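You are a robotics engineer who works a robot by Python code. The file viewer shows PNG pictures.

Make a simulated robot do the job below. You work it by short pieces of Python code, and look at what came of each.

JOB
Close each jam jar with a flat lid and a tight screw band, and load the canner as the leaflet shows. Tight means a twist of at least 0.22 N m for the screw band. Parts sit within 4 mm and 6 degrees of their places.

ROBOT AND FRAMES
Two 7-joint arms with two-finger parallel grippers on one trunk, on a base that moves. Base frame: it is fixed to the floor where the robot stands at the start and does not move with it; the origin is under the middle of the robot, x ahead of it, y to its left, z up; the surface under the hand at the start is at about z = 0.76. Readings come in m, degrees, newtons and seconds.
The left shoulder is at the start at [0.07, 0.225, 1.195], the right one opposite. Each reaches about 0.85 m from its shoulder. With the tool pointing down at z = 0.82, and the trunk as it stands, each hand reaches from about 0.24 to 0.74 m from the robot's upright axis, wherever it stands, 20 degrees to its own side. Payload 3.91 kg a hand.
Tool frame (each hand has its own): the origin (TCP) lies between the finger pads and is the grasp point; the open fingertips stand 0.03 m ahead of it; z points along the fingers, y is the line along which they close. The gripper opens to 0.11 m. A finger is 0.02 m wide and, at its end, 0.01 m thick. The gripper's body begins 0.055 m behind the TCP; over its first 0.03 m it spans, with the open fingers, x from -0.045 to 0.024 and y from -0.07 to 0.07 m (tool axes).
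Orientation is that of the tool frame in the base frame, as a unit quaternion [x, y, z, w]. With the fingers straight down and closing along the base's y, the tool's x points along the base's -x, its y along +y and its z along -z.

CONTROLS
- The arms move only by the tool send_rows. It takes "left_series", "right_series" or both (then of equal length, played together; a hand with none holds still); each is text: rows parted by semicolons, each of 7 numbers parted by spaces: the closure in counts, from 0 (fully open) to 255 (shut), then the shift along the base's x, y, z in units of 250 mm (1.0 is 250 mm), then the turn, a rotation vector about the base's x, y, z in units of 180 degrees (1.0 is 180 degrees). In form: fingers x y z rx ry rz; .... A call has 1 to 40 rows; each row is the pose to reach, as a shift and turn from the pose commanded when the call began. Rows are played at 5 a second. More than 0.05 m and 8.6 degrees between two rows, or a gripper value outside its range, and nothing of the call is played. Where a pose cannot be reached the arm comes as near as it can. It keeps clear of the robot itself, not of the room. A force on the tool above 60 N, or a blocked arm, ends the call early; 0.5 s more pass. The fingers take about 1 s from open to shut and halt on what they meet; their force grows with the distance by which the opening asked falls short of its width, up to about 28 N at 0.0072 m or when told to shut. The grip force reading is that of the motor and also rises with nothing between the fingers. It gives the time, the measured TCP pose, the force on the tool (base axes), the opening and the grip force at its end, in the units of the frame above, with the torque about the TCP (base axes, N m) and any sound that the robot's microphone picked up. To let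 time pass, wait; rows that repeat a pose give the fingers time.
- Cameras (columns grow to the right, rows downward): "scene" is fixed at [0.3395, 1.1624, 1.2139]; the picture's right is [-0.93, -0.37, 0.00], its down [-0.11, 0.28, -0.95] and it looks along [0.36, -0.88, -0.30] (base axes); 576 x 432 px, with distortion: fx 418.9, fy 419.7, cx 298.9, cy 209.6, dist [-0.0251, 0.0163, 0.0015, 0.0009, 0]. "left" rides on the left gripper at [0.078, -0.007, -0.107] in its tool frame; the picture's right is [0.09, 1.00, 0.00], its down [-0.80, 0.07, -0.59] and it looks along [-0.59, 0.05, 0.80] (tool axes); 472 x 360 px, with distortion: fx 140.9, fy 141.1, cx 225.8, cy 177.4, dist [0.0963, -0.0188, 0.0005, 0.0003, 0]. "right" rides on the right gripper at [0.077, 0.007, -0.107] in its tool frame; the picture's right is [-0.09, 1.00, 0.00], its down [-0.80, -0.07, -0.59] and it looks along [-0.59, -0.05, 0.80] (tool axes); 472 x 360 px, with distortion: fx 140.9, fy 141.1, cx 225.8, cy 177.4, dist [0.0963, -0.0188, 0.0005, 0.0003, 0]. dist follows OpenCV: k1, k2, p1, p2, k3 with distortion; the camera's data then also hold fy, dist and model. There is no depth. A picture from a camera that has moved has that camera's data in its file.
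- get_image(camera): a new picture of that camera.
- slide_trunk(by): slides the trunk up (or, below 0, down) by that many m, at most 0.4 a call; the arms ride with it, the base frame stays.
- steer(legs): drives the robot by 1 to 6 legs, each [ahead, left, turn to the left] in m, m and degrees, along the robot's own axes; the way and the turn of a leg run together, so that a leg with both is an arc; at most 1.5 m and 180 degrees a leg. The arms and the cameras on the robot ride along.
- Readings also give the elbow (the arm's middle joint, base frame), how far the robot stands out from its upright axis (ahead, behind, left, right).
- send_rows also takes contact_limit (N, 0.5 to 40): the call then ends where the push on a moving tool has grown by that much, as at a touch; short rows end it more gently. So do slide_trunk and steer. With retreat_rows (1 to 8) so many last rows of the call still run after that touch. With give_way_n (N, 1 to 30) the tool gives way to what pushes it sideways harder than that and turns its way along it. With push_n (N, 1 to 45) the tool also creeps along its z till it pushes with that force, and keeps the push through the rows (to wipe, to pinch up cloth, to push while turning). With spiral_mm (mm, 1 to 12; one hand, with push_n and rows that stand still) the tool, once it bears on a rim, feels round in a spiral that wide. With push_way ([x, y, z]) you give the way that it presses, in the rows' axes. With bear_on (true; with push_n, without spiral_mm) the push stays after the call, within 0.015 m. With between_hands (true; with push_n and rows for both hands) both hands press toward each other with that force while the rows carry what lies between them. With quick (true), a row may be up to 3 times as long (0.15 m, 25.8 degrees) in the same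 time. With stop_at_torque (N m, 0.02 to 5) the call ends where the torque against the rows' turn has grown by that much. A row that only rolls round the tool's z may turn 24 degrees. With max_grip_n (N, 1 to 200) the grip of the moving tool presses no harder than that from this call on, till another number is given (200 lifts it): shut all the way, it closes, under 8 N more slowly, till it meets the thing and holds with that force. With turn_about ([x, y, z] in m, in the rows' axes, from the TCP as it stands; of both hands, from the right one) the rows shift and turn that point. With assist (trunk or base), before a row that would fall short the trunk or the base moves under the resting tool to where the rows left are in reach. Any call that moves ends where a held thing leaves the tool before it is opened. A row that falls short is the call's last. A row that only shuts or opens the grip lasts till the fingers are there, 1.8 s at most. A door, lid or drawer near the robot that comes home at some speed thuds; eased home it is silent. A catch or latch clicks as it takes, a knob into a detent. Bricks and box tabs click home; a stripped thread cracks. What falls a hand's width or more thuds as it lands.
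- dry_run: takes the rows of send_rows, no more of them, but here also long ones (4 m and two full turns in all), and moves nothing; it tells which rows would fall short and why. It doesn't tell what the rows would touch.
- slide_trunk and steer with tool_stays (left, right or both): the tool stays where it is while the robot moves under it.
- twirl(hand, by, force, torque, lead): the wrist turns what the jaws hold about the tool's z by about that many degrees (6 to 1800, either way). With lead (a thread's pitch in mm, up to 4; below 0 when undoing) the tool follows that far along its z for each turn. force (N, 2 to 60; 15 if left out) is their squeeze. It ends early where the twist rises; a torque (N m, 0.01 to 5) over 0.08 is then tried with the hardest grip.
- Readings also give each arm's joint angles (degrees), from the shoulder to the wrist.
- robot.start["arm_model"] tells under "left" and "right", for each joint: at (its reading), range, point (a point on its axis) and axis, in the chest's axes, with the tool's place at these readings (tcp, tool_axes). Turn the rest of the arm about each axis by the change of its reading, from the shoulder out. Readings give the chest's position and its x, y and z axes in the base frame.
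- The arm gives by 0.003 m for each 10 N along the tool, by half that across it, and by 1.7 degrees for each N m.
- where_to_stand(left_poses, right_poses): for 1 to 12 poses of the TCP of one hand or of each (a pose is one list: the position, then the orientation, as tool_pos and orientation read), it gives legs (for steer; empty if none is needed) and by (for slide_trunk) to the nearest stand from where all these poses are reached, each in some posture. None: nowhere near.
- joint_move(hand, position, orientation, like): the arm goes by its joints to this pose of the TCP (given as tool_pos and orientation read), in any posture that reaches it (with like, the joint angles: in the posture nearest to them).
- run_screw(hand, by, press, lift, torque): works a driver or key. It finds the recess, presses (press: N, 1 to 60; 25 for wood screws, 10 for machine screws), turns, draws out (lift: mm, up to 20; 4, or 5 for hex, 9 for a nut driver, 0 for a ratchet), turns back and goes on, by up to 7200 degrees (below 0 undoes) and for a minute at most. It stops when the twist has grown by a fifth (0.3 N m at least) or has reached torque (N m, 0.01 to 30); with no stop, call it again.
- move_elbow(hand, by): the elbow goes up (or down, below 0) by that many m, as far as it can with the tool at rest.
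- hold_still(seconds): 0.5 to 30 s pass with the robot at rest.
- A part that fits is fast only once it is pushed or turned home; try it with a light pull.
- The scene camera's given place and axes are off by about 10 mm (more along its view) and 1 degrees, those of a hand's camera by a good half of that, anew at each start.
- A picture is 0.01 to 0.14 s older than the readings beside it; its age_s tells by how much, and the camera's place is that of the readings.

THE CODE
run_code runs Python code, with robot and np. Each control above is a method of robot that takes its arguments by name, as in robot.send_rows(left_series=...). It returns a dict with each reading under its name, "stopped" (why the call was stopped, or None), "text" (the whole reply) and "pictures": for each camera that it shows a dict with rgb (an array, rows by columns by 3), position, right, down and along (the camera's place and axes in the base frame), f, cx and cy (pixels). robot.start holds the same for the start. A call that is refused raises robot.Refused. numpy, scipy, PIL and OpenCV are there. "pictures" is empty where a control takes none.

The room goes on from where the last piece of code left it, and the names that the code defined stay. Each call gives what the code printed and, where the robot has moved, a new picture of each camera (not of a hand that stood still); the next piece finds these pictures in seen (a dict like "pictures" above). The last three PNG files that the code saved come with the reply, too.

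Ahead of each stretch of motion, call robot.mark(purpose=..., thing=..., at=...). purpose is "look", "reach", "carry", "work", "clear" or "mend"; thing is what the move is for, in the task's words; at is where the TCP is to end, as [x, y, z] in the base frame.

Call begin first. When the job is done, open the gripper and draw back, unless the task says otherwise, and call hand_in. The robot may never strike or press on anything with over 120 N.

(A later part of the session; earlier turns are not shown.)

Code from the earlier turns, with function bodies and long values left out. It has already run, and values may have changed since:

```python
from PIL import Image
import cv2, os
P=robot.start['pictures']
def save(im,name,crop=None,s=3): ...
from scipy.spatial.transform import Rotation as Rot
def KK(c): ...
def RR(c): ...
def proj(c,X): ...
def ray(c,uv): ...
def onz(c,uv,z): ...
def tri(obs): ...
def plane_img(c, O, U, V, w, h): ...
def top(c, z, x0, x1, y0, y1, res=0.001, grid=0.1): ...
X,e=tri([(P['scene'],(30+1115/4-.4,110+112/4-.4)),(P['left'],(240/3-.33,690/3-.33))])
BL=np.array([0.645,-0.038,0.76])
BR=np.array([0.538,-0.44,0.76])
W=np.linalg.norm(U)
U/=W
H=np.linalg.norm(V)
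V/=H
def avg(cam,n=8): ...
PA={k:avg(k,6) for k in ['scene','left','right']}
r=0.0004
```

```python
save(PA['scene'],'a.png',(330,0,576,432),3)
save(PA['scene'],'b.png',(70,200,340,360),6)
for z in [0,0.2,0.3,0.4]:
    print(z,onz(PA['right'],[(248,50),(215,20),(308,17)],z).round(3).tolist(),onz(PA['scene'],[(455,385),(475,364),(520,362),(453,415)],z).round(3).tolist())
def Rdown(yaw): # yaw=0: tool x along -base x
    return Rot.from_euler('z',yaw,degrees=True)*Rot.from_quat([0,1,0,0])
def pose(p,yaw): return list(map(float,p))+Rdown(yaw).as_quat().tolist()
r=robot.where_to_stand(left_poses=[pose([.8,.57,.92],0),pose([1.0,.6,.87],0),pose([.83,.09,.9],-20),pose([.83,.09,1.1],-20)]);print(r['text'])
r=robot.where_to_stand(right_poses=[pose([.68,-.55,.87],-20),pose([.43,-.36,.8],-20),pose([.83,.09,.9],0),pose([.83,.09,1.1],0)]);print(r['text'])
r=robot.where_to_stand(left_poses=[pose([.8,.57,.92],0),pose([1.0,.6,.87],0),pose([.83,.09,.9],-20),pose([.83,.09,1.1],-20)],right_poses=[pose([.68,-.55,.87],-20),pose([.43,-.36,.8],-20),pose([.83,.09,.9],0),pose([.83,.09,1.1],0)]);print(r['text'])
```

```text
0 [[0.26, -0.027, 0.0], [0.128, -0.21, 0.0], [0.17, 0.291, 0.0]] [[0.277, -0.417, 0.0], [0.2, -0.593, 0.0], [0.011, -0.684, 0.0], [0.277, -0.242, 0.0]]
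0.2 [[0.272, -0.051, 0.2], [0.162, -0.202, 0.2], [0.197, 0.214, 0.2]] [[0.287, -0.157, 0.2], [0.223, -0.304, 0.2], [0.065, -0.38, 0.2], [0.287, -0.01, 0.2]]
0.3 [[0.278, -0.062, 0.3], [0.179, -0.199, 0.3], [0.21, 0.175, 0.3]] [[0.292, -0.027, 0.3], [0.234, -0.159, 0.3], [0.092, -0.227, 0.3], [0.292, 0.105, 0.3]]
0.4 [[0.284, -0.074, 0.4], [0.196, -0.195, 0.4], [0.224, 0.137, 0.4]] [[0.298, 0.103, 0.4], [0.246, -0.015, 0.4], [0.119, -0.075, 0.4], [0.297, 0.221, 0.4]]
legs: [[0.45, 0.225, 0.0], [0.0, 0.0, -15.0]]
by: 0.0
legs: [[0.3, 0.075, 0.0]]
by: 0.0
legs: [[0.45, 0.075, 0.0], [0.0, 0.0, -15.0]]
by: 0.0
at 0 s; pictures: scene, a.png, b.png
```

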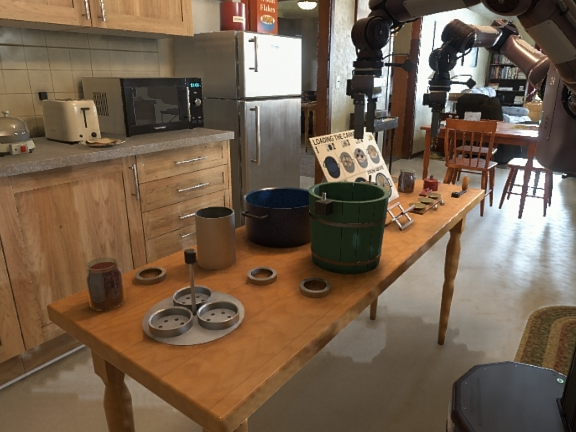

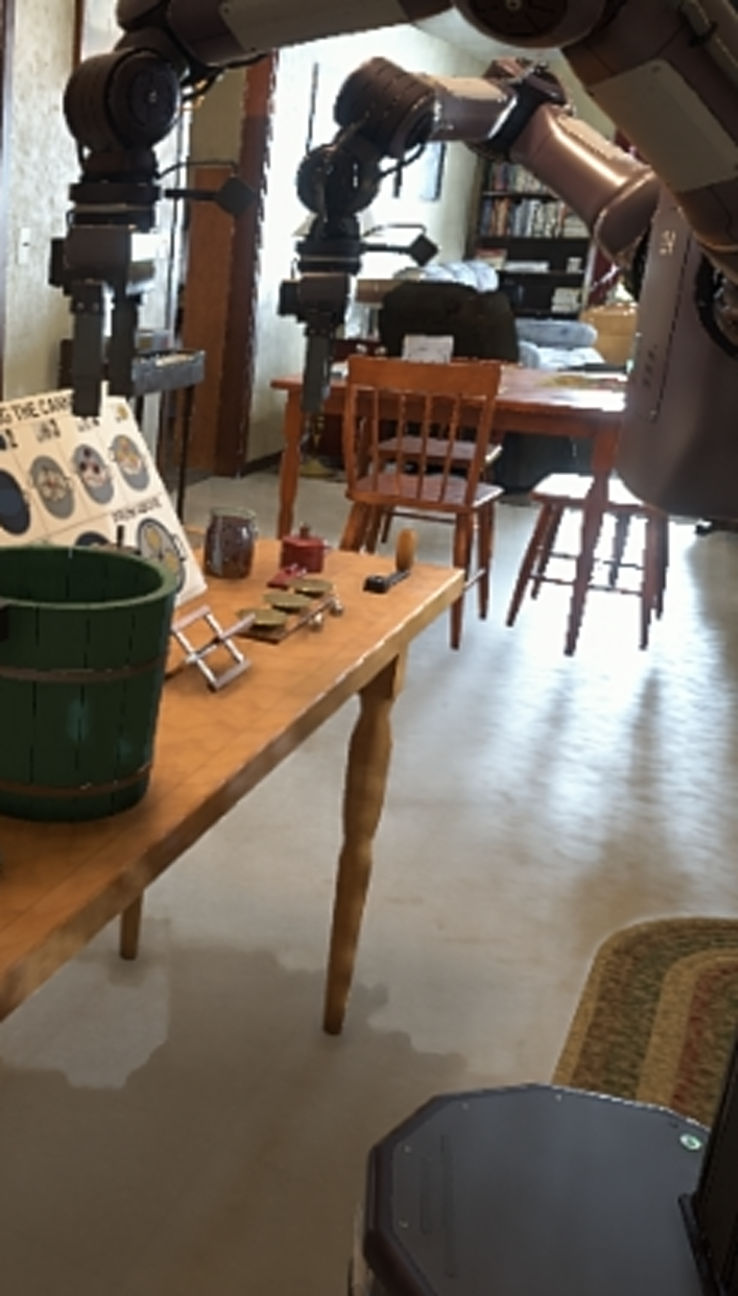

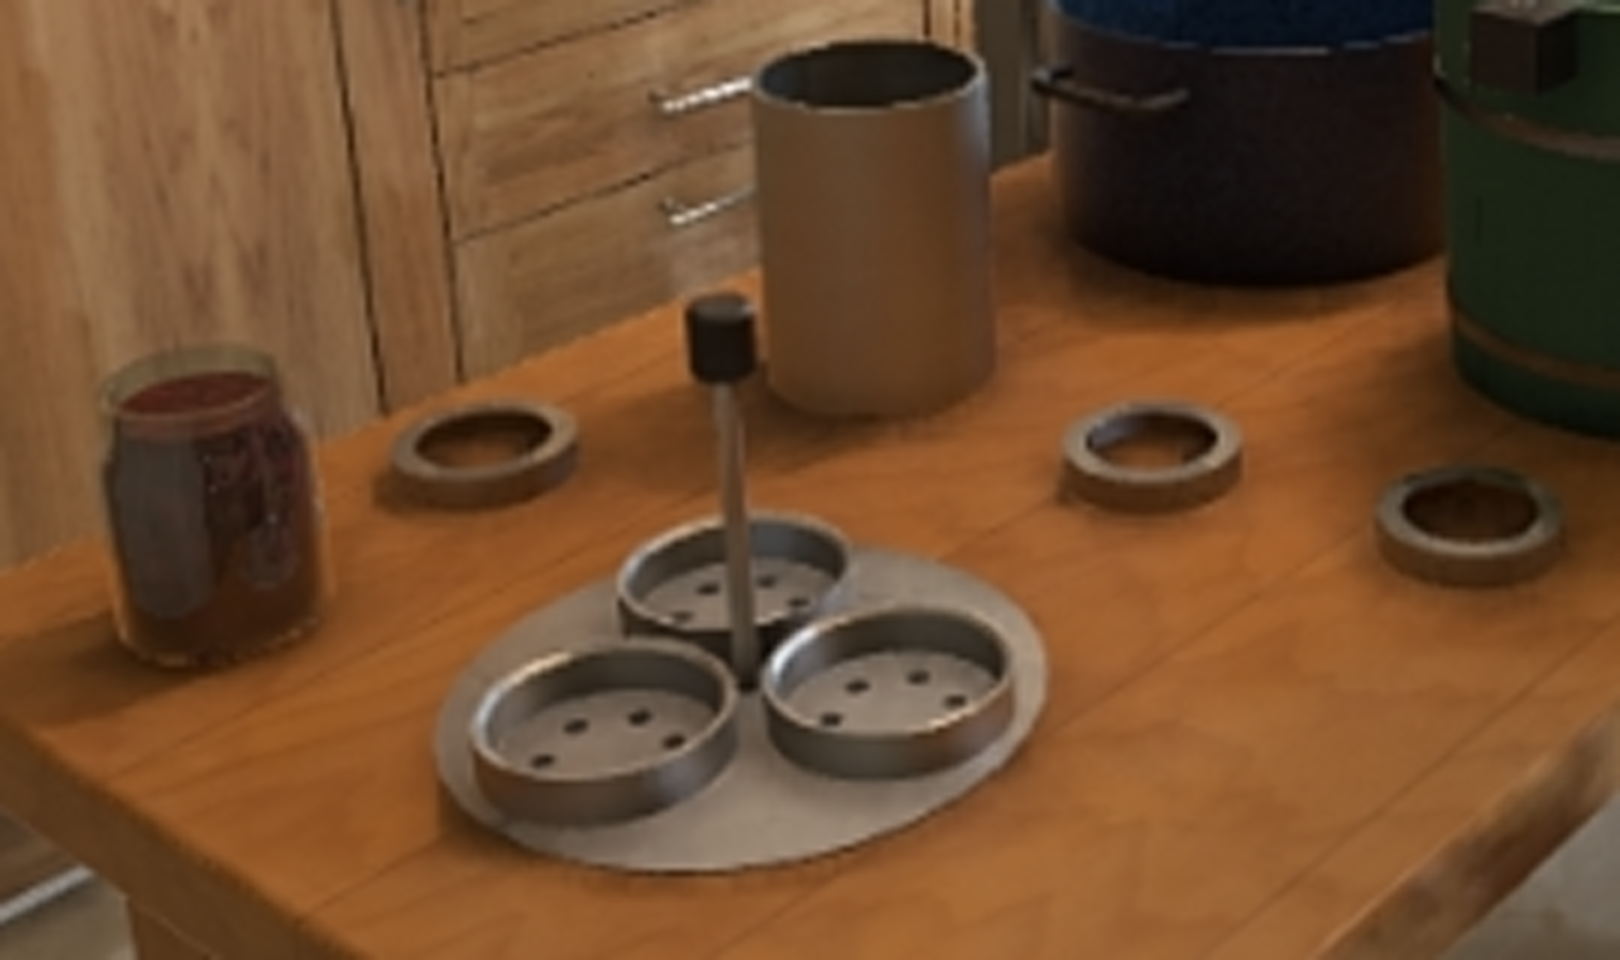

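```python
print(onz(PA['scene'],[(557,399),(565,428),(568,405)],0.28).round(3))
c=PA['scene']
for uv in [(536,160),(548,64),(545,171),(575,350)]:
    d=ray(c,uv)[0]
    print(uv,[ (c['position']+d*(y-c['position'][1])/d[1]).round(3).tolist() for y in (-0.1,0,0.1)])
from scipy.optimize import least_squares
AM=robot.start['arm_model']
def fk(h,q):
    m=AM[h];R=np.eye(3);t=np.zeros(3);pts=[]
    for i in range(7):
        a=np.array(m['axis'][i]);a/=np.linalg.norm(a);p=np.array(m['point'][i]);pts.append(R@p+t)
        Ri=Rot.from_rotvec(a*np.radians(q[i]-m['at'][i])).as_matrix()
        t=R@(p-Ri@p)+t;R=R@Ri
    return R@np.array(m['tcp'])+t,R@np.array(m['tool_axes']).T,np.array(pts)
TH=-14.5
Nn=np.array([np.cos(np.radians(TH)),np.sin(np.radians(TH)),0]);Tt=np.array([-Nn[1],Nn[0],0])
def uvz(u,v,z=0): return Nn*u+Tt*v+np.array([0,0,z])
def ik(h,stand,p,yaw,q0=None,cz=1.196):
    Rc=Rot.from_euler('z',stand[2],degrees=True).as_matrix();pc=np.array([stand[0],stand[1],cz])+Rc@[0.008,0.007,0]
    pl=Rc.T@(np.array(p)-pc);Rl=Rc.T@Rdown(yaw).as_matrix()
    rg=np.array(AM[h]['range']);q0=np.clip(np.array(AM[h]['at'] if q0 is None else q0),rg[:,0]+.5,rg[:,1]-.5)
    def f(q):
        a,R,_=fk(h,q);return np.r_[(a-pl)*1000,Rot.from_matrix(R@Rl.T).as_rotvec()*200,(q-q0)*0.003]
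    s=least_squares(f,q0,bounds=(rg[:,0],rg[:,1]),max_nfev=60)
    return np.linalg.norm(s.fun[:6]),s.x,(Rc@fk(h,s.x)[2].T).T+pc
for u,v,cz in [(0.25,0.25,1.196),(0.25,0.45,1.196),(0.25,0.15,1.196)]:
    s=uvz(u,v);st=(s[0],s[1],TH);print(st)
    for h,n,p,y in [('left','rack',[.8,.57,.91],0),('left','jarA',[1.0,.6,.87],0),('left','band',[1.0,.46,.79],0),('left','pot',[.88,.08,.88],-15),('left','pothi',[.83,.09,1.12],-15),('right','jarC',[.68,-.55,.87],-15),('right','lid',[.43,-.36,.81],-15),('right','pot',[.88,.08,.88],-15),('right','pothi',[.83,.09,1.12],-15)]:
        e,q,pts=ik(h,st,p,y,cz=cz);print('  ',h,n,round(e,1),q.round(0),pts[3].round(2))
```

```text
[[-0.002 -0.104  0.28 ]
 [-0.004  0.015  0.28 ]
 [-0.029 -0.089  0.28 ]]
(536, 160) [[0.165, -0.1, 1.008], [0.178, 0.0, 1.024], [0.192, 0.1, 1.041]]
(548, 64) [[0.173, -0.1, 1.252], [0.187, 0.0, 1.249], [0.2, 0.1, 1.246]]
(545, 171) [[0.139, -0.1, 0.98], [0.155, 0.0, 0.999], [0.171, 0.1, 1.017]]
(575, 350) [[-0.018, -0.1, 0.463], [0.01, 0.0, 0.522], [0.039, 0.1, 0.582]]
(np.float64(0.3046319111081373), np.float64(0.17944190908091656), -14.5)
   left rack 0.0 [ 130.   87. -137.   97.  -83.    2.  114.] [0.53 0.66 1.21]
   left jarA 3.6 [  85.   34. -147.   15.  -61.   55.  103.] [0.71 0.47 1.16]
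   left band 0.0 [  84.   29. -137.   31.  -54.   38.  122.] [0.72 0.44 1.16]
   left pot 0.0 [ 100.    2. -126.   60.  -63.   27.  151.] [0.71 0.3  1.24]
   left pothi 0.0 [ 128.    6. -118.   72.  -82.   44.  149.] [0.66 0.33 1.38]
   right jarC 4.9 [  86.   37. -147.   14.  -61.   54.   84.] [ 0.5  -0.28  1.16]
   right lid 0.0 [ 109.  111. -127.  111.  -75.  -14.   91.] [ 0.16 -0.31  1.15]
   right pot 0.0 [  95.  -17. -126.   38.  -69.   32.  149.] [ 0.61 -0.03  1.21]
   right pothi 0.0 [ 131.  -12. -126.   60.  -74.   56.  156.] [ 0.55 -0.04  1.38]
(np.float64(0.3547079119190256), np.float64(0.3730714371565381), -14.5)
   left rack 0.0 [ 126.   65. -138.  122.  -70.    5.  156.] [0.66 0.8  1.27]
   left jarA 0.0 [ 104.   41. -134.   67.  -62.   23.  133.] [0.75 0.7  1.24]
   left band 0.0 [  91.   20. -131.   55.  -55.   23.  146.] [0.78 0.59 1.19]
   left pot 35.9 [  96.  -23. -127.   39.  -57.   32.  162.] [0.7  0.38 1.21]
   left pothi 22.8 [ 131.  -23. -129.   52.  -58.   62.  172.] [0.65 0.39 1.37]
   right jarC 89.7 [  74.   49. -147.    2.  -26.   56.   99.] [ 0.49 -0.12  1.12]
   right lid 0.0 [ 101.   97. -125.   66.  -68.    7.   61.] [ 0.27 -0.15  1.18]
   right pot 0.0 [ 102.   18. -125.   69.  -65.   22.  143.] [ 0.62 -0.01  1.25]
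   right pothi 0.0 [ 131.   21. -122.   81.  -84.   40.  141.] [ 0.55 -0.01  1.38]
(np.float64(0.2795939107026931), np.float64(0.0826271450431058), -14.5)
   left rack 0.0 [ 133.   84. -144.   76.  -81.    7.   95.] [0.52 0.56 1.22]
   left jarA 39.7 [  81.   40. -147.    8.  -46.   56.  106.] [0.67 0.41 1.15]
   left band 14.8 [  75.   28. -147.   10.  -43.   54.  120.] [0.68 0.35 1.11]
   left pot 0.0 [ 103.   16. -128.   70.  -62.   24.  144.] [0.7  0.28 1.25]
   left pothi 0.0 [ 132.   20. -122.   81.  -82.   41.  141.] [0.64 0.31 1.38]
   right jarC 0.0 [ 100.   49. -131.   51.  -67.   25.   96.] [ 0.44 -0.41  1.22]
   right lid 0.0 [ 103.  103. -130.  126.  -70.  -18.  112.] [ 0.17 -0.43  1.17]
   right pot 33.3 [  96.  -23. -128.   39.  -58.   33.  163.] [ 0.58 -0.09  1.21]
   right pothi 19.0 [ 131.  -23. -130.   52.  -59.   63.  172.] [ 0.52 -0.08  1.37]
at 0 s; pictures: none, as the robot has not moved
```

```python
pc=np.array([0.83,0.09,0])
def cup(a,z): return pc+0.052*np.array([np.cos(np.radians(a+TH)),np.sin(np.radians(a+TH)),0])+[0,0,z]
T=[('left','jarA',[1.0,.6,.865],-30),('left','jarAhi',[1.0,.6,1.03],-30),('left','band',[1.0,.46,.79],-30),('left','cB',cup(0,.88),-40),('left','cR',cup(-120,.88),-130),('left','cRhi',cup(-120,1.0),-130),
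('right','jarC',[.68,-.55,.865],0),('right','jarChi',[.68,-.55,1.0],0),('right','cL',cup(120,.88),100),('right','cLhi',cup(120,1.0),100),('right','cB',cup(0,.87),10),('right','cBhi',cup(0,1.08),10),('right','lid',[.455,-.28,.81],30)]
for u,v,hd in [(0.29,0.25,0),(0.29,0.28,0),(0.29,0.25,5),(0.30,0.28,4),(0.30,0.31,4),(0.30,0.31,0),(0.30,0.34,5)]:
    s=uvz(u,v);st=(s[0],s[1],TH+hd);o=[]
    for h,n,p,y in T:
        e,q,pts=ik(h,st,p,y);o.append('%s:%.0f(%.0f,%.0f)'%(h[0]+n,e,q[1],q[3]))
    print(u,v,hd,' '.join(o))
c=dict(PA['left']); 
Rt=Rot.from_quat(robot.start['left_orientation']).as_matrix(); pt=np.array(robot.start['left_tool_pos'])
cp=Rt.T@(c['position']-pt);print(cp)
for uv in [(20,320),(412,330),(92,232),(352,243),(84,219),(354,237)]:
    d=Rt.T@ray(c,uv)[0];print(uv,(cp+d*(0.024-cp[0])/d[0]).round(3))
```

```text
0.29 0.25 0 ljarA:0(48,42) ljarAhi:1(43,35) lband:0(39,55) lcB:0(6,74) lcR:0(5,90) lcRhi:0(7,94) rjarC:0(50,34) rjarChi:0(47,34) rcL:0(-8,72) rcLhi:0(-7,76) rcB:0(-8,56) rcBhi:0(-11,60) rlid:0(112,129)
0.29 0.28 0 ljarA:0(49,52) ljarAhi:0(46,48) lband:0(37,60) lcB:0(1,70) lcR:0(0,85) lcRhi:0(3,88) rjarC:0(45,22) rjarChi:8(43,18) rcL:0(-2,78) rcLhi:0(-2,83) rcB:0(-3,63) rcBhi:0(-5,65) rlid:0(115,125)
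0.29 0.25 5 ljarA:0(37,33) ljarAhi:4(33,27) lband:0(30,45) lcB:0(-2,67) lcR:0(-1,84) lcRhi:0(1,87) rjarC:0(60,43) rjarChi:0(57,40) rcL:0(-1,78) rcLhi:0(0,82) rcB:0(-1,67) rcBhi:0(-2,67) rlid:0(122,130)
0.3 0.28 4 ljarA:0(44,51) ljarAhi:0(41,48) lband:0(32,58) lcB:0(-4,68) lcR:0(-4,83) lcRhi:0(-2,87) rjarC:0(56,31) rjarChi:3(54,29) rcL:0(4,85) rcLhi:0(4,90) rcB:0(3,74) rcBhi:0(3,74) rlid:0(124,126)
0.3 0.31 4 ljarA:0(46,57) ljarAhi:0(42,58) lband:0(32,61) lcB:0(-9,62) lcR:0(-10,78) lcRhi:0(-7,82) rjarC:2(49,11) rjarChi:13(51,17) rcL:0(9,90) rcLhi:0(7,96) rcB:0(8,78) rcBhi:0(8,78) rlid:0(125,122)
0.3 0.31 0 ljarA:0(53,62) ljarAhi:0(50,61) lband:0(40,66) lcB:0(-3,68) lcR:0(-4,82) lcRhi:0(-2,86) rjarC:7(44,12) rjarChi:16(46,17) rcL:0(4,85) rcLhi:0(4,90) rcB:0(2,73) rcBhi:0(2,73) rlid:0(118,121)
0.3 0.34 5 ljarA:0(42,64) ljarAhi:0(40,64) lband:0(28,63) lcB:0(-17,54) lcR:0(-16,69) lcRhi:0(-14,72) rjarC:13(51,7) rjarChi:25(54,14) rcL:0(14,97) rcLhi:0(15,101) rcB:0(15,83) rcBhi:0(15,82) rlid:0(125,117)
[ 0.07739409 -0.00454501 -0.10765499]
(20, 320) [ 0.024 -0.049 -0.098]
(412, 330) [ 0.024  0.05  -0.098]
(92, 232) [ 0.024 -0.05  -0.075]
(352, 243) [ 0.024  0.052 -0.074]
(84, 219) [ 0.024 -0.056 -0.069]
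(354, 237) [ 0.024  0.054 -0.071]
at 0 s; pictures: none, as the robot has not moved
```

```python
s=uvz(0.292,0.25);hd=-12.5
d=s[:2]-np.array([0.0026,0.0002]);a=np.radians(-(hd-0.1)/2)
leg=np.array([[np.cos(a),-np.sin(a)],[np.sin(a),np.cos(a)]])@d/np.sinc(a/np.pi)
print(s,leg)
e=Rot.from_euler('z',hd,degrees=True).apply([0.5414,0.2255,1.1157])+s
robot.mark(purpose='reach',thing='canner rack',at=e.tolist())
r=robot.steer(legs=[[float(leg[0]),float(leg[1]),hd+0.1]]);print(r['text']);S=r
```

```text
[0.34529411 0.16892595 0.        ] [0.32275952 0.20572661]
time: 3.2
left_tool_pos: [0.9192, 0.2709, 1.1158]
left_orientation: [0.11, 0.994, 0.0, 0.0]
left_wrist_force: [0.6, -0.5, -0.6]
left_ft_torque: [-0.01, 0.01, 0.03]
left_width: 0.11
left_gripper_force: 0.2
left_joint angles: [134.7, 28.5, -127.9, 81.6, -83.8, 39.3, 132.1]
left_elbow: [0.6803, 0.4575, 1.3792]
right_tool_pos: [0.6999, -0.0921, 1.0757]
right_orientation: [0.11, 0.994, -0.001, -0.002]
right_wrist_force: [-0.1, -0.1, -0.5]
right_ft_torque: [0.0, -0.01, -0.03]
right_width: 0.11
right_gripper_force: 0.0
right_joint angles: [133.8, 43.8, -112.3, 119.0, -83.7, 31.1, 160.8]
right_elbow: [0.4805, -0.2918, 1.3471]
trunk travel left (down, up): [-0.69, 0.25]
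robot x, y, heading: [0.3346, 0.1683, -12.8]
stands out: [0.596, 0.265, 0.436, 0.493]
chest position: [0.3455, 0.1678, 1.1947]
chest axes: [[0.9757, -0.2192, -0.0049], [0.2192, 0.9757, -0.0001], [0.0048, -0.001, 1.0]]
at 3 s; pictures: scene, right, left
```

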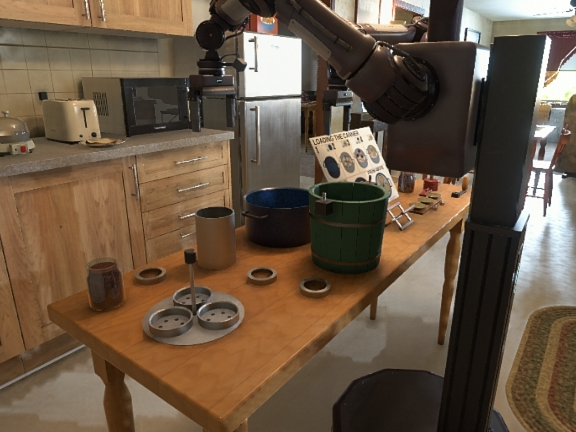

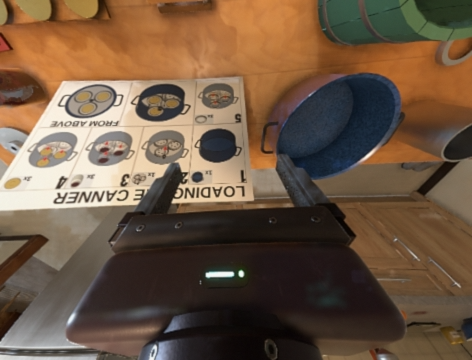

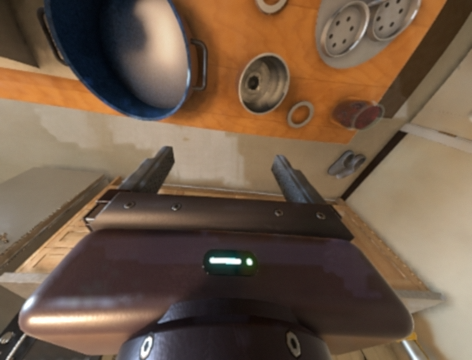

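```python
PB={k:avg(k,6) for k in ['scene','left','right']}
def tag(c,h,st):
    c['h']=h
    if h!='scene': c['tp']=np.array(st[h+'_tool_pos']);c['tq']=np.array(st[h+'_orientation'])
    return c
for k in PA: tag(PA[k],k,robot.start);tag(PB[k],k,S)
r=0.0003
Image.fromarray(plane_img(PB['right'],BL+V*(H+.02)-U*.03,U*r,-V*r,int((W+.06)/r),int((H+.04)/r))).save('a.png')
save(PB['left'],'b.png',(20,0,440,190),4)
save(PB['right'],'c.png',(200,0,472,220),5)
print(robot.get_image(camera='left').keys(), S['left_orientation'])
```

```text
dict_keys(['stopped', 'text', 'taken', 'pictures']) [0.11, 0.994, 0.0, 0.0]
at 3 s; pictures: a.png, b.png, c.png
```

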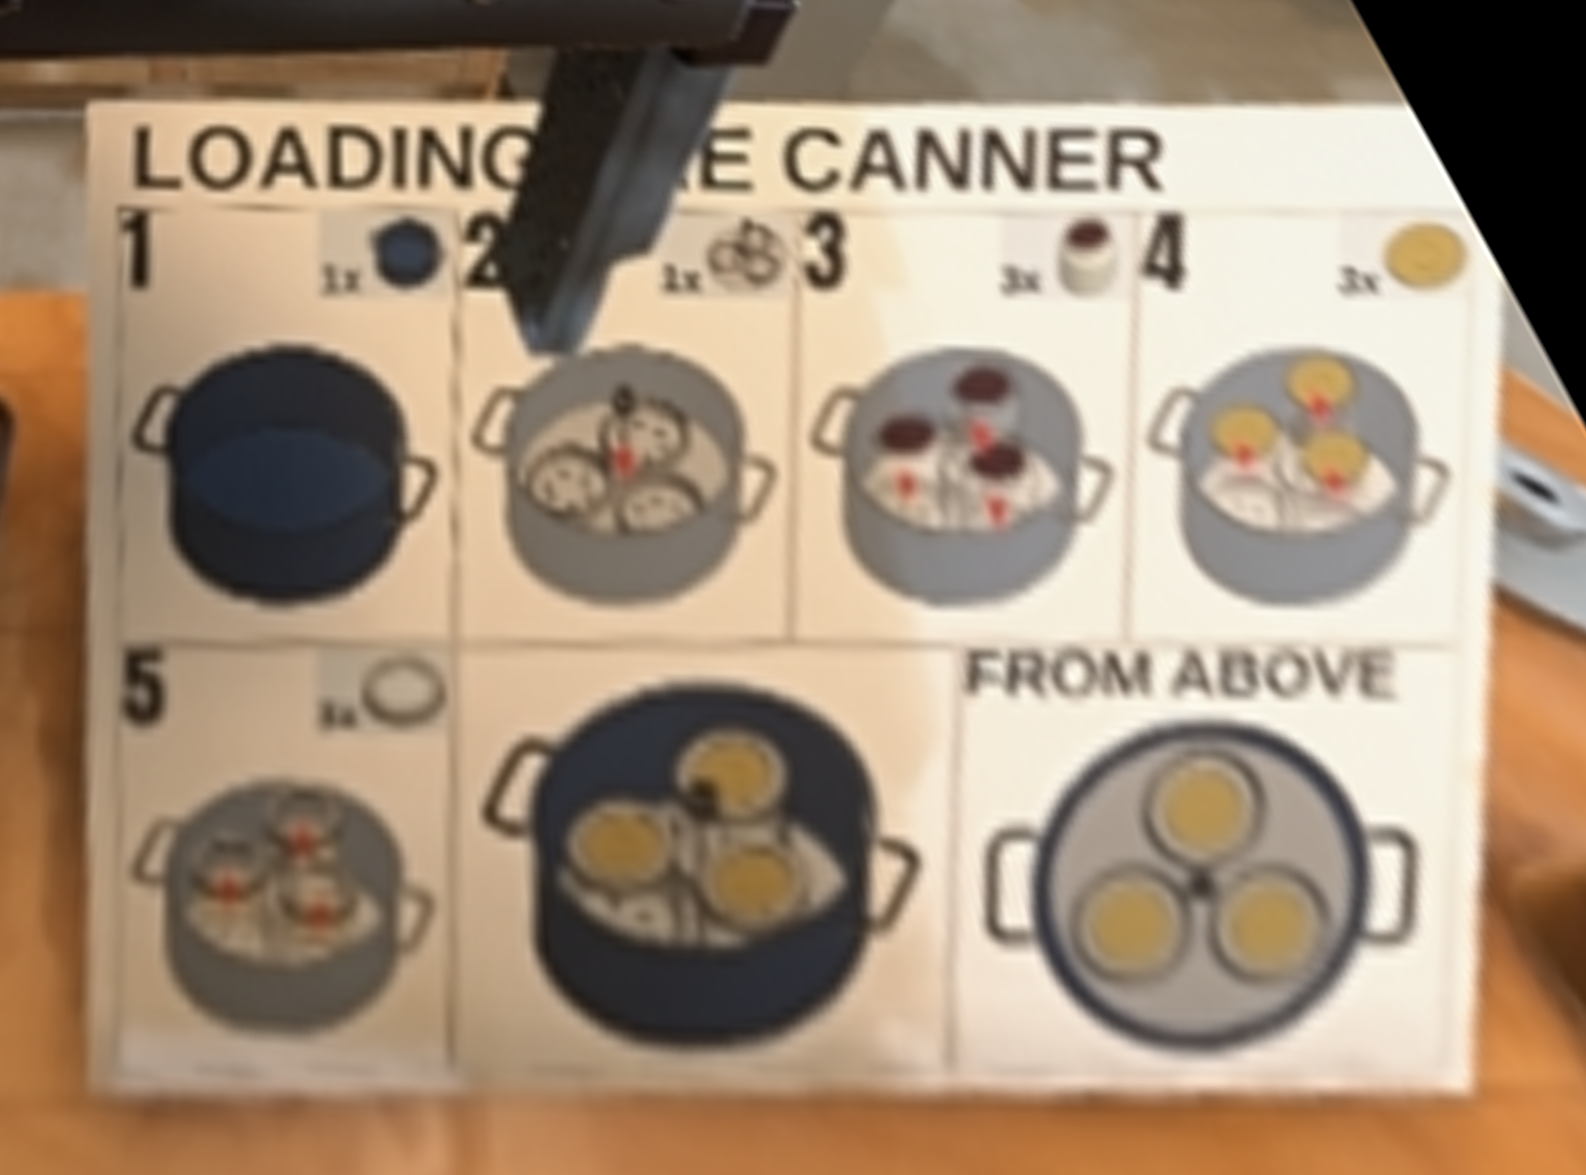

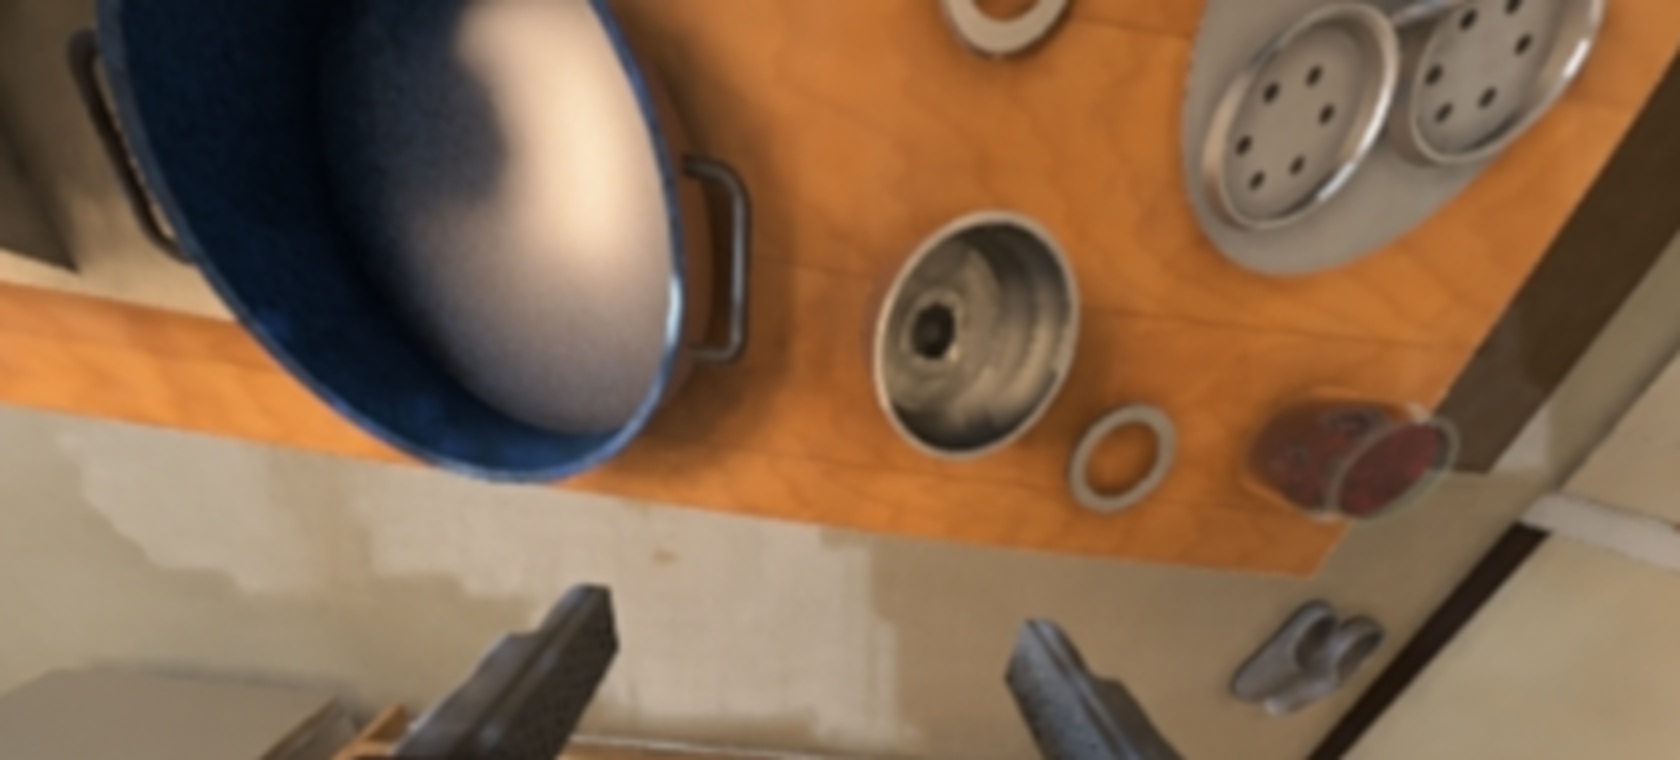

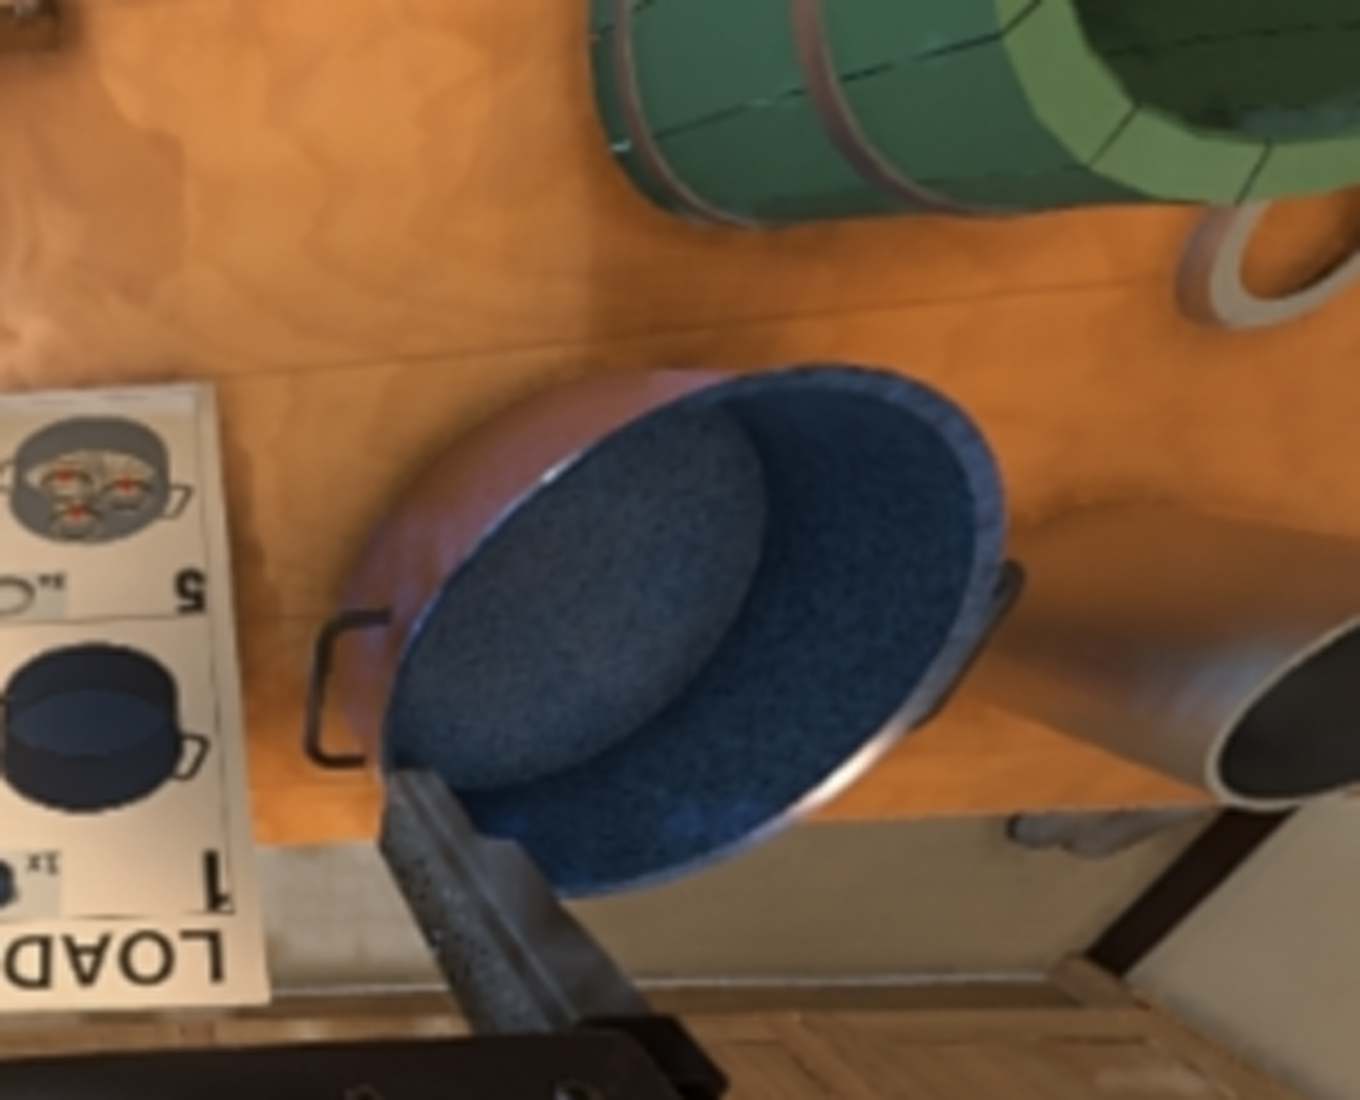

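```python
from scipy.ndimage import map_coordinates, gaussian_filter
CAL={'scene':np.zeros(6),'left':np.zeros(6),'right':np.zeros(6)}
def fix(c,cal=None):
    k=(CAL if cal is None else cal)[c['h']];R=RR(c);u,_,vt=np.linalg.svd(R);R=u@vt
    d=dict(c);d['position']=c['position']+R.T@k[:3];R2=Rot.from_rotvec(k[3:]).as_matrix()@R
    d['right'],d['down'],d['along']=R2;return d
def blob(c,uv,rad=3):
    g=gaussian_filter(c['rgb'].astype(float).mean(2),0.5);uv=np.array(uv,float)
    for it in range(8):
        xs=np.arange(-rad,rad+.01,.25);X,Y=np.meshgrid(xs,xs);m=X**2+Y**2<=rad**2
        v=map_coordinates(g,[Y+uv[1],X+uv[0]],order=1,mode='nearest');bg=np.percentile(v[m],70);lo=v[m].min()
        w=np.clip(bg-0.25*(bg-lo)-v,0,None)*m
        uv=uv+np.array([(w*X).sum(),(w*Y).sum()])/max(w.sum(),1e-9)
    return uv
hl=[(1270,92),(1313,76),(1326,114),(1297,165),(1257,180),(1243,145),(1433,74),(1467,19),(1522,44),(1487,97),(1443,111)]
hl=[blob(PB['left'],(20+(x+.5)/4-.5,(y+.5)/4-.5)) for x,y in hl]
X=onz(PB['left'],hl,0.765);print(X.round(4),X[:6].mean(0))
hs=[(682,616),(707,589),(766,581),(799,602),(542,762),(575,725),(639,717),(673,741),(830,720),(857,686),(918,677),(955,701)]
hs=[blob(PB['scene'],(70+(x+.5)/6-.5,200+(y+.5)/6-.5),2) for x,y in hs]
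print(onz(PB['scene'],hs,0.765).round(4))
Image.fromarray(np.hstack([top(PB[k],0.865,0.65,1.0,-0.1,0.3,0.0005,0.05) for k in ['left','right']])).save('a.png')
Image.fromarray(np.hstack([top(c,0.765,0.65,0.95,0.42,0.72,0.0005,0.05) for c in [PB['left'],PA['left'],PB['scene']]])).save('b.png')
```

```text
[[0.8063 0.5238 0.765 ]
 [0.8039 0.5436 0.765 ]
 [0.8196 0.5556 0.765 ]
 [0.8379 0.548  0.765 ]
 [0.8404 0.5282 0.765 ]
 [0.8244 0.5162 0.765 ]
 [0.8136 0.6036 0.765 ]
 [0.7957 0.611  0.765 ]
 [0.8088 0.6427 0.765 ]
 [0.8269 0.635  0.765 ]
 [0.8293 0.6153 0.765 ]] [0.82207597 0.53590415 0.765     ]
[[0.8528 0.5385 0.765 ]
 [0.8622 0.5085 0.765 ]
 [0.8461 0.4958 0.765 ]
 [0.8211 0.5185 0.765 ]
 [0.8446 0.6195 0.765 ]
 [0.8479 0.5991 0.765 ]
 [0.832  0.5868 0.765 ]
 [0.8129 0.5943 0.765 ]
 [0.773  0.565  0.765 ]
 [0.7766 0.5437 0.765 ]
 [0.7607 0.5309 0.765 ]
 [0.7414 0.5391 0.765 ]]
at 3 s; pictures: a.png, b.png
```

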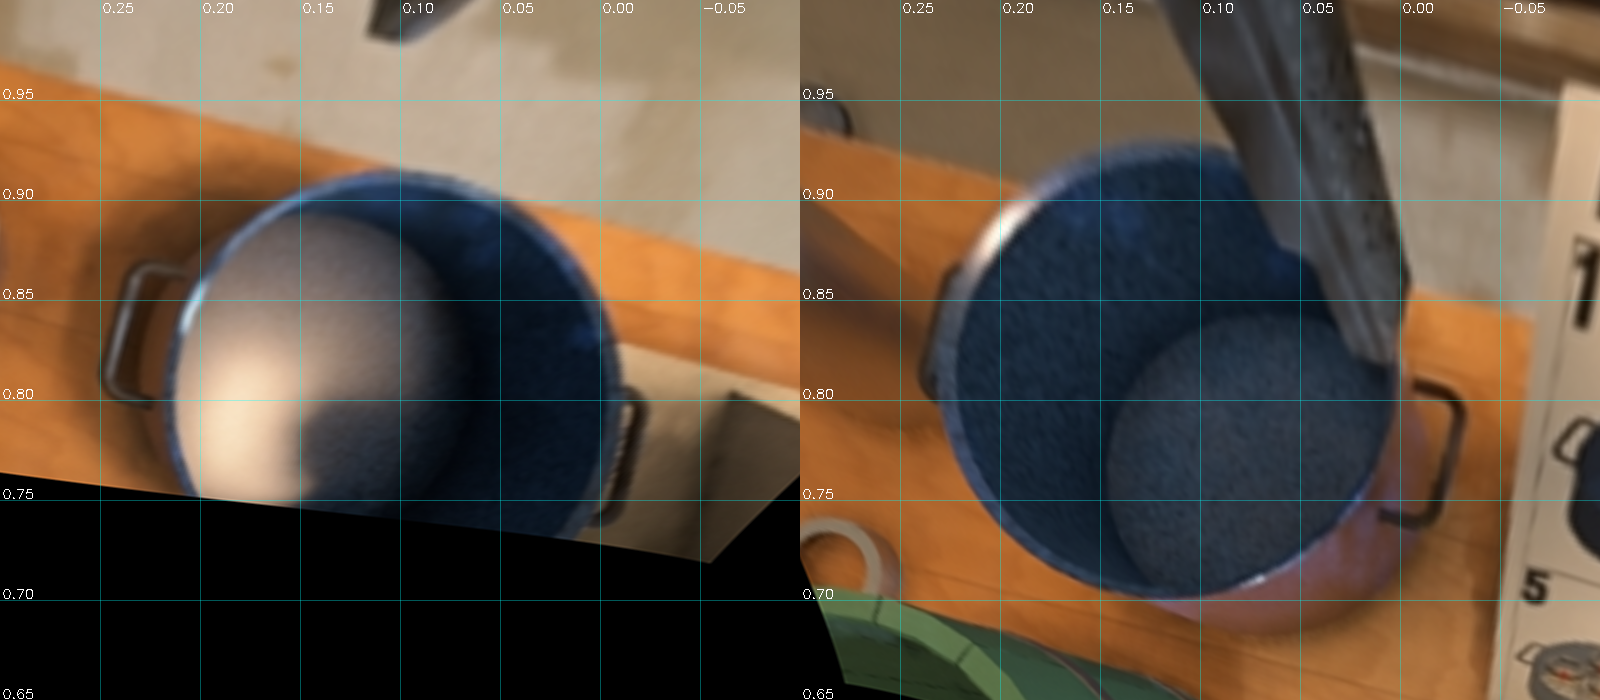

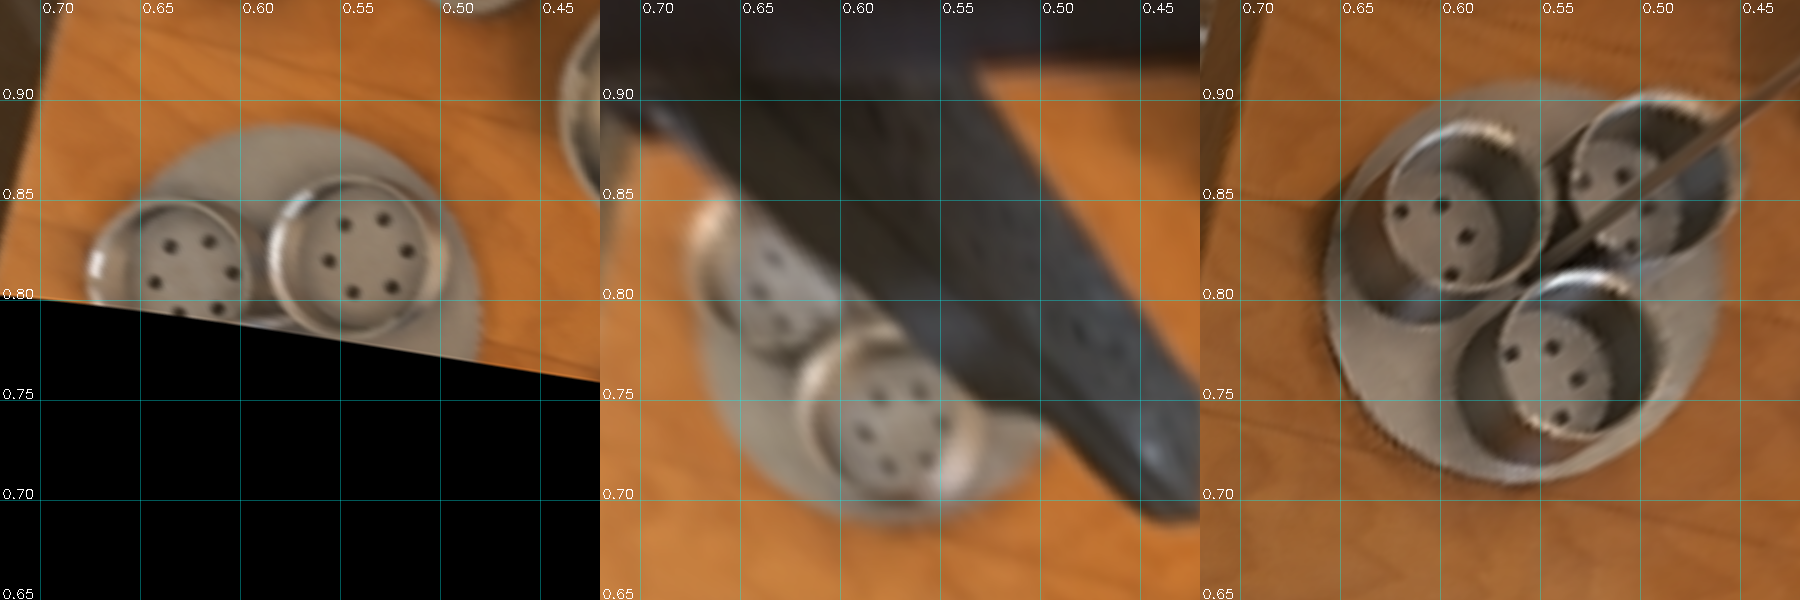

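```python
from scipy.spatial.transform import Slerp
def cur(h): return np.array(S[h+'_tool_pos'],float),Rot.from_quat(S[h+'_orientation'])
def yawof(R):
    x=R.apply([1,0,0]);return np.degrees(np.arctan2(-x[1],-x[0]))
GR={'left':0.,'right':0.}
def cnt(w): return float(np.clip(255*(1-w/0.11),0,255))
def plan(h,wps,R=None,w=None,v=0.04,wr=7.5,blend=0.06,rs=(0,1),gs=(0,1),acc=0.012,dyaw=None,nmin=1,p0=None,R0=None):
    """rows along rounded waypoints; turn and grip change over the given fractions of the way"""
    a,b=cur(h);p0=a if p0 is None else p0;R0=b if R0 is None else R0
    W=[p0]+[np.array(x,float) for x in wps];pts=[W[0]]
    for i in range(1,len(W)-1):
        d0=W[i]-W[i-1];d1=W[i+1]-W[i];l0,l1=np.linalg.norm(d0),np.linalg.norm(d1)
        bl=blend[i-1] if hasattr(blend,'__len__') else blend
        A=W[i]-d0/l0*min(bl,l0*(.5 if i>1 else .9));B=W[i]+d1/l1*min(bl,l1*(.5 if i<len(W)-2 else .9))
        for t in np.linspace(0,1,15): pts.append((1-t)**2*A+2*t*(1-t)*W[i]+t*t*B)
    pts.append(W[-1]);pts=np.array(pts);s=np.r_[0,np.cumsum(np.linalg.norm(np.diff(pts,axis=0),axis=1)+1e-9)];L=s[-1]
    rv=np.zeros(3) if R is None else (R*R0.inv()).as_rotvec();ang=np.degrees(np.linalg.norm(rv))
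    g0=GR[h];g1=g0 if w is None else cnt(w)
    def ramp(f,r): return np.clip((f-r[0])/(r[1]-r[0]),0,1)
    for n in range(nmin,200):
        k=np.arange(n)+1.;m=max(1,v/acc);vel=np.minimum(np.minimum(k,n+1-k),m);f=np.cumsum(vel)/vel.sum();df=np.diff(np.r_[0,f])
        if df.max()*L<=v+1e-9 and df[0]*L<=min(acc,v)*1.01 and np.diff(np.r_[0,ramp(f,rs)]).max()*ang<=wr: break
    rows=[]
    for x in f:
        p=np.array([np.interp(x*L,s,pts[:,j]) for j in range(3)])
        rows.append([g0+(g1-g0)*ramp(x,gs),*((p-p0)/0.25),*(rv*ramp(x,rs)/np.pi)])
    return np.array(rows)
def txt(rows): return '; '.join('%d '%round(r[0])+' '.join('%.5f'%x for x in r[1:]) for r in rows)
def show(h):
    p,R=cur(h);z=R.apply([0,0,1])
    print(h,'t',S['time'],'p',p,'yaw %.1f'%yawof(R),'z',z.round(3),'w',S[h+'_width'],'g',S[h+'_gripper_force'],'F',S[h+'_wrist_force'],'T',S[h+'_ft_torque'],'\n   q',S[h+'_joint angles'],'elb',S[h+'_elbow'],'chest',S['chest position'],'stop',S['stopped'])
    known=('time','left_','right_','trunk','robot x','stands','chest')
    for l in S['text'].split('\n'):
        if not l.startswith(known): print('   >>',l)
def send(h,rows,**k):
    global S
    S=robot.send_rows(**{h+'_series':txt(rows)},**k);GR[h]=float(rows[-1][0]);show(h);return S
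def dry(h,rows):
    print(len(rows),'rows:',robot.dry_run(**{h+'_series':txt(rows)})['text'])
IM={'L0':PA['left'],'R0':PA['right'],'S0':PA['scene'],'L1':PB['left'],'R1':PB['right'],'S1':PB['scene']}
def snap(name,h,n=5):
    c=tag(avg(h,n),h,S);c['S']={k:v for k,v in S.items() if k!='pictures'};IM[name]=c;return c
for k in ['L0','R0','S0']: IM[k]['S']=robot.start
for k in ['L1','R1','S1']: IM[k]['S']=S
b=onz(PB['scene'],[(194.2,313.7)],0.765)[0];print(b,[ (z,proj(PB['scene'],[b[0],b[1],z]).round(1)) for z in (0.88,0.89,0.90,0.91,0.92)])
rows=plan('left',[[0.83,0.50,1.07],[0.789,0.58,0.985]],Rdown(-65),w=0.06,blend=0.1);dry('left',rows)
robot.mark(purpose='reach',thing='canner rack',at=[0.789,0.58,0.90])
send('left',rows)
c=snap('L2','left');snap('S2','scene');save(c,'a.png',(40,0,440,240),4)
```

```text
[0.81085416 0.55694674 0.765     ] [(0.88, array([[189.6, 261. ]])), (0.89, array([[189.2, 256.2]])), (0.9, array([[188.8, 251.4]])), (0.91, array([[188.4, 246.5]])), (0.92, array([[188. , 241.6]]))]
12 rows: left hand would fall short: row 6, 7, 8, 9, 10, 11, 12 (row 6: joint 3, 5 at its end (1 is at the shoulder); short by 0.01 m and 1.0 degrees; another posture of the arm reaches the last pose; with assist the robot looks for a place from which the rows are in reach)
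left t 4.9 p [0.8561 0.4296 1.0827] yaw -37.6 z [ 0.006 -0.002 -1.   ] w 0.0847 g 0.0 F [0.4, 0.6, -0.2] T [0.01, -0.01, 0.0] 
   q [154.2, 54.8, -146.5, 103.5, -84.1, 30.8, 98.3] elb [0.6005, 0.5838, 1.3515] chest [0.3442, 0.1686, 1.1944] stop None
   >> left hand out of reach, approached as far as the arm can: row 6 (row 6: joint 3, 5 at its end (1 is at the shoulder); short by 0.011 m and 1.0 degrees)
   >> left joints allow a turn about the tool's z of: [270.0, -70.0]
at 5 s; pictures: scene, left, a.png
```

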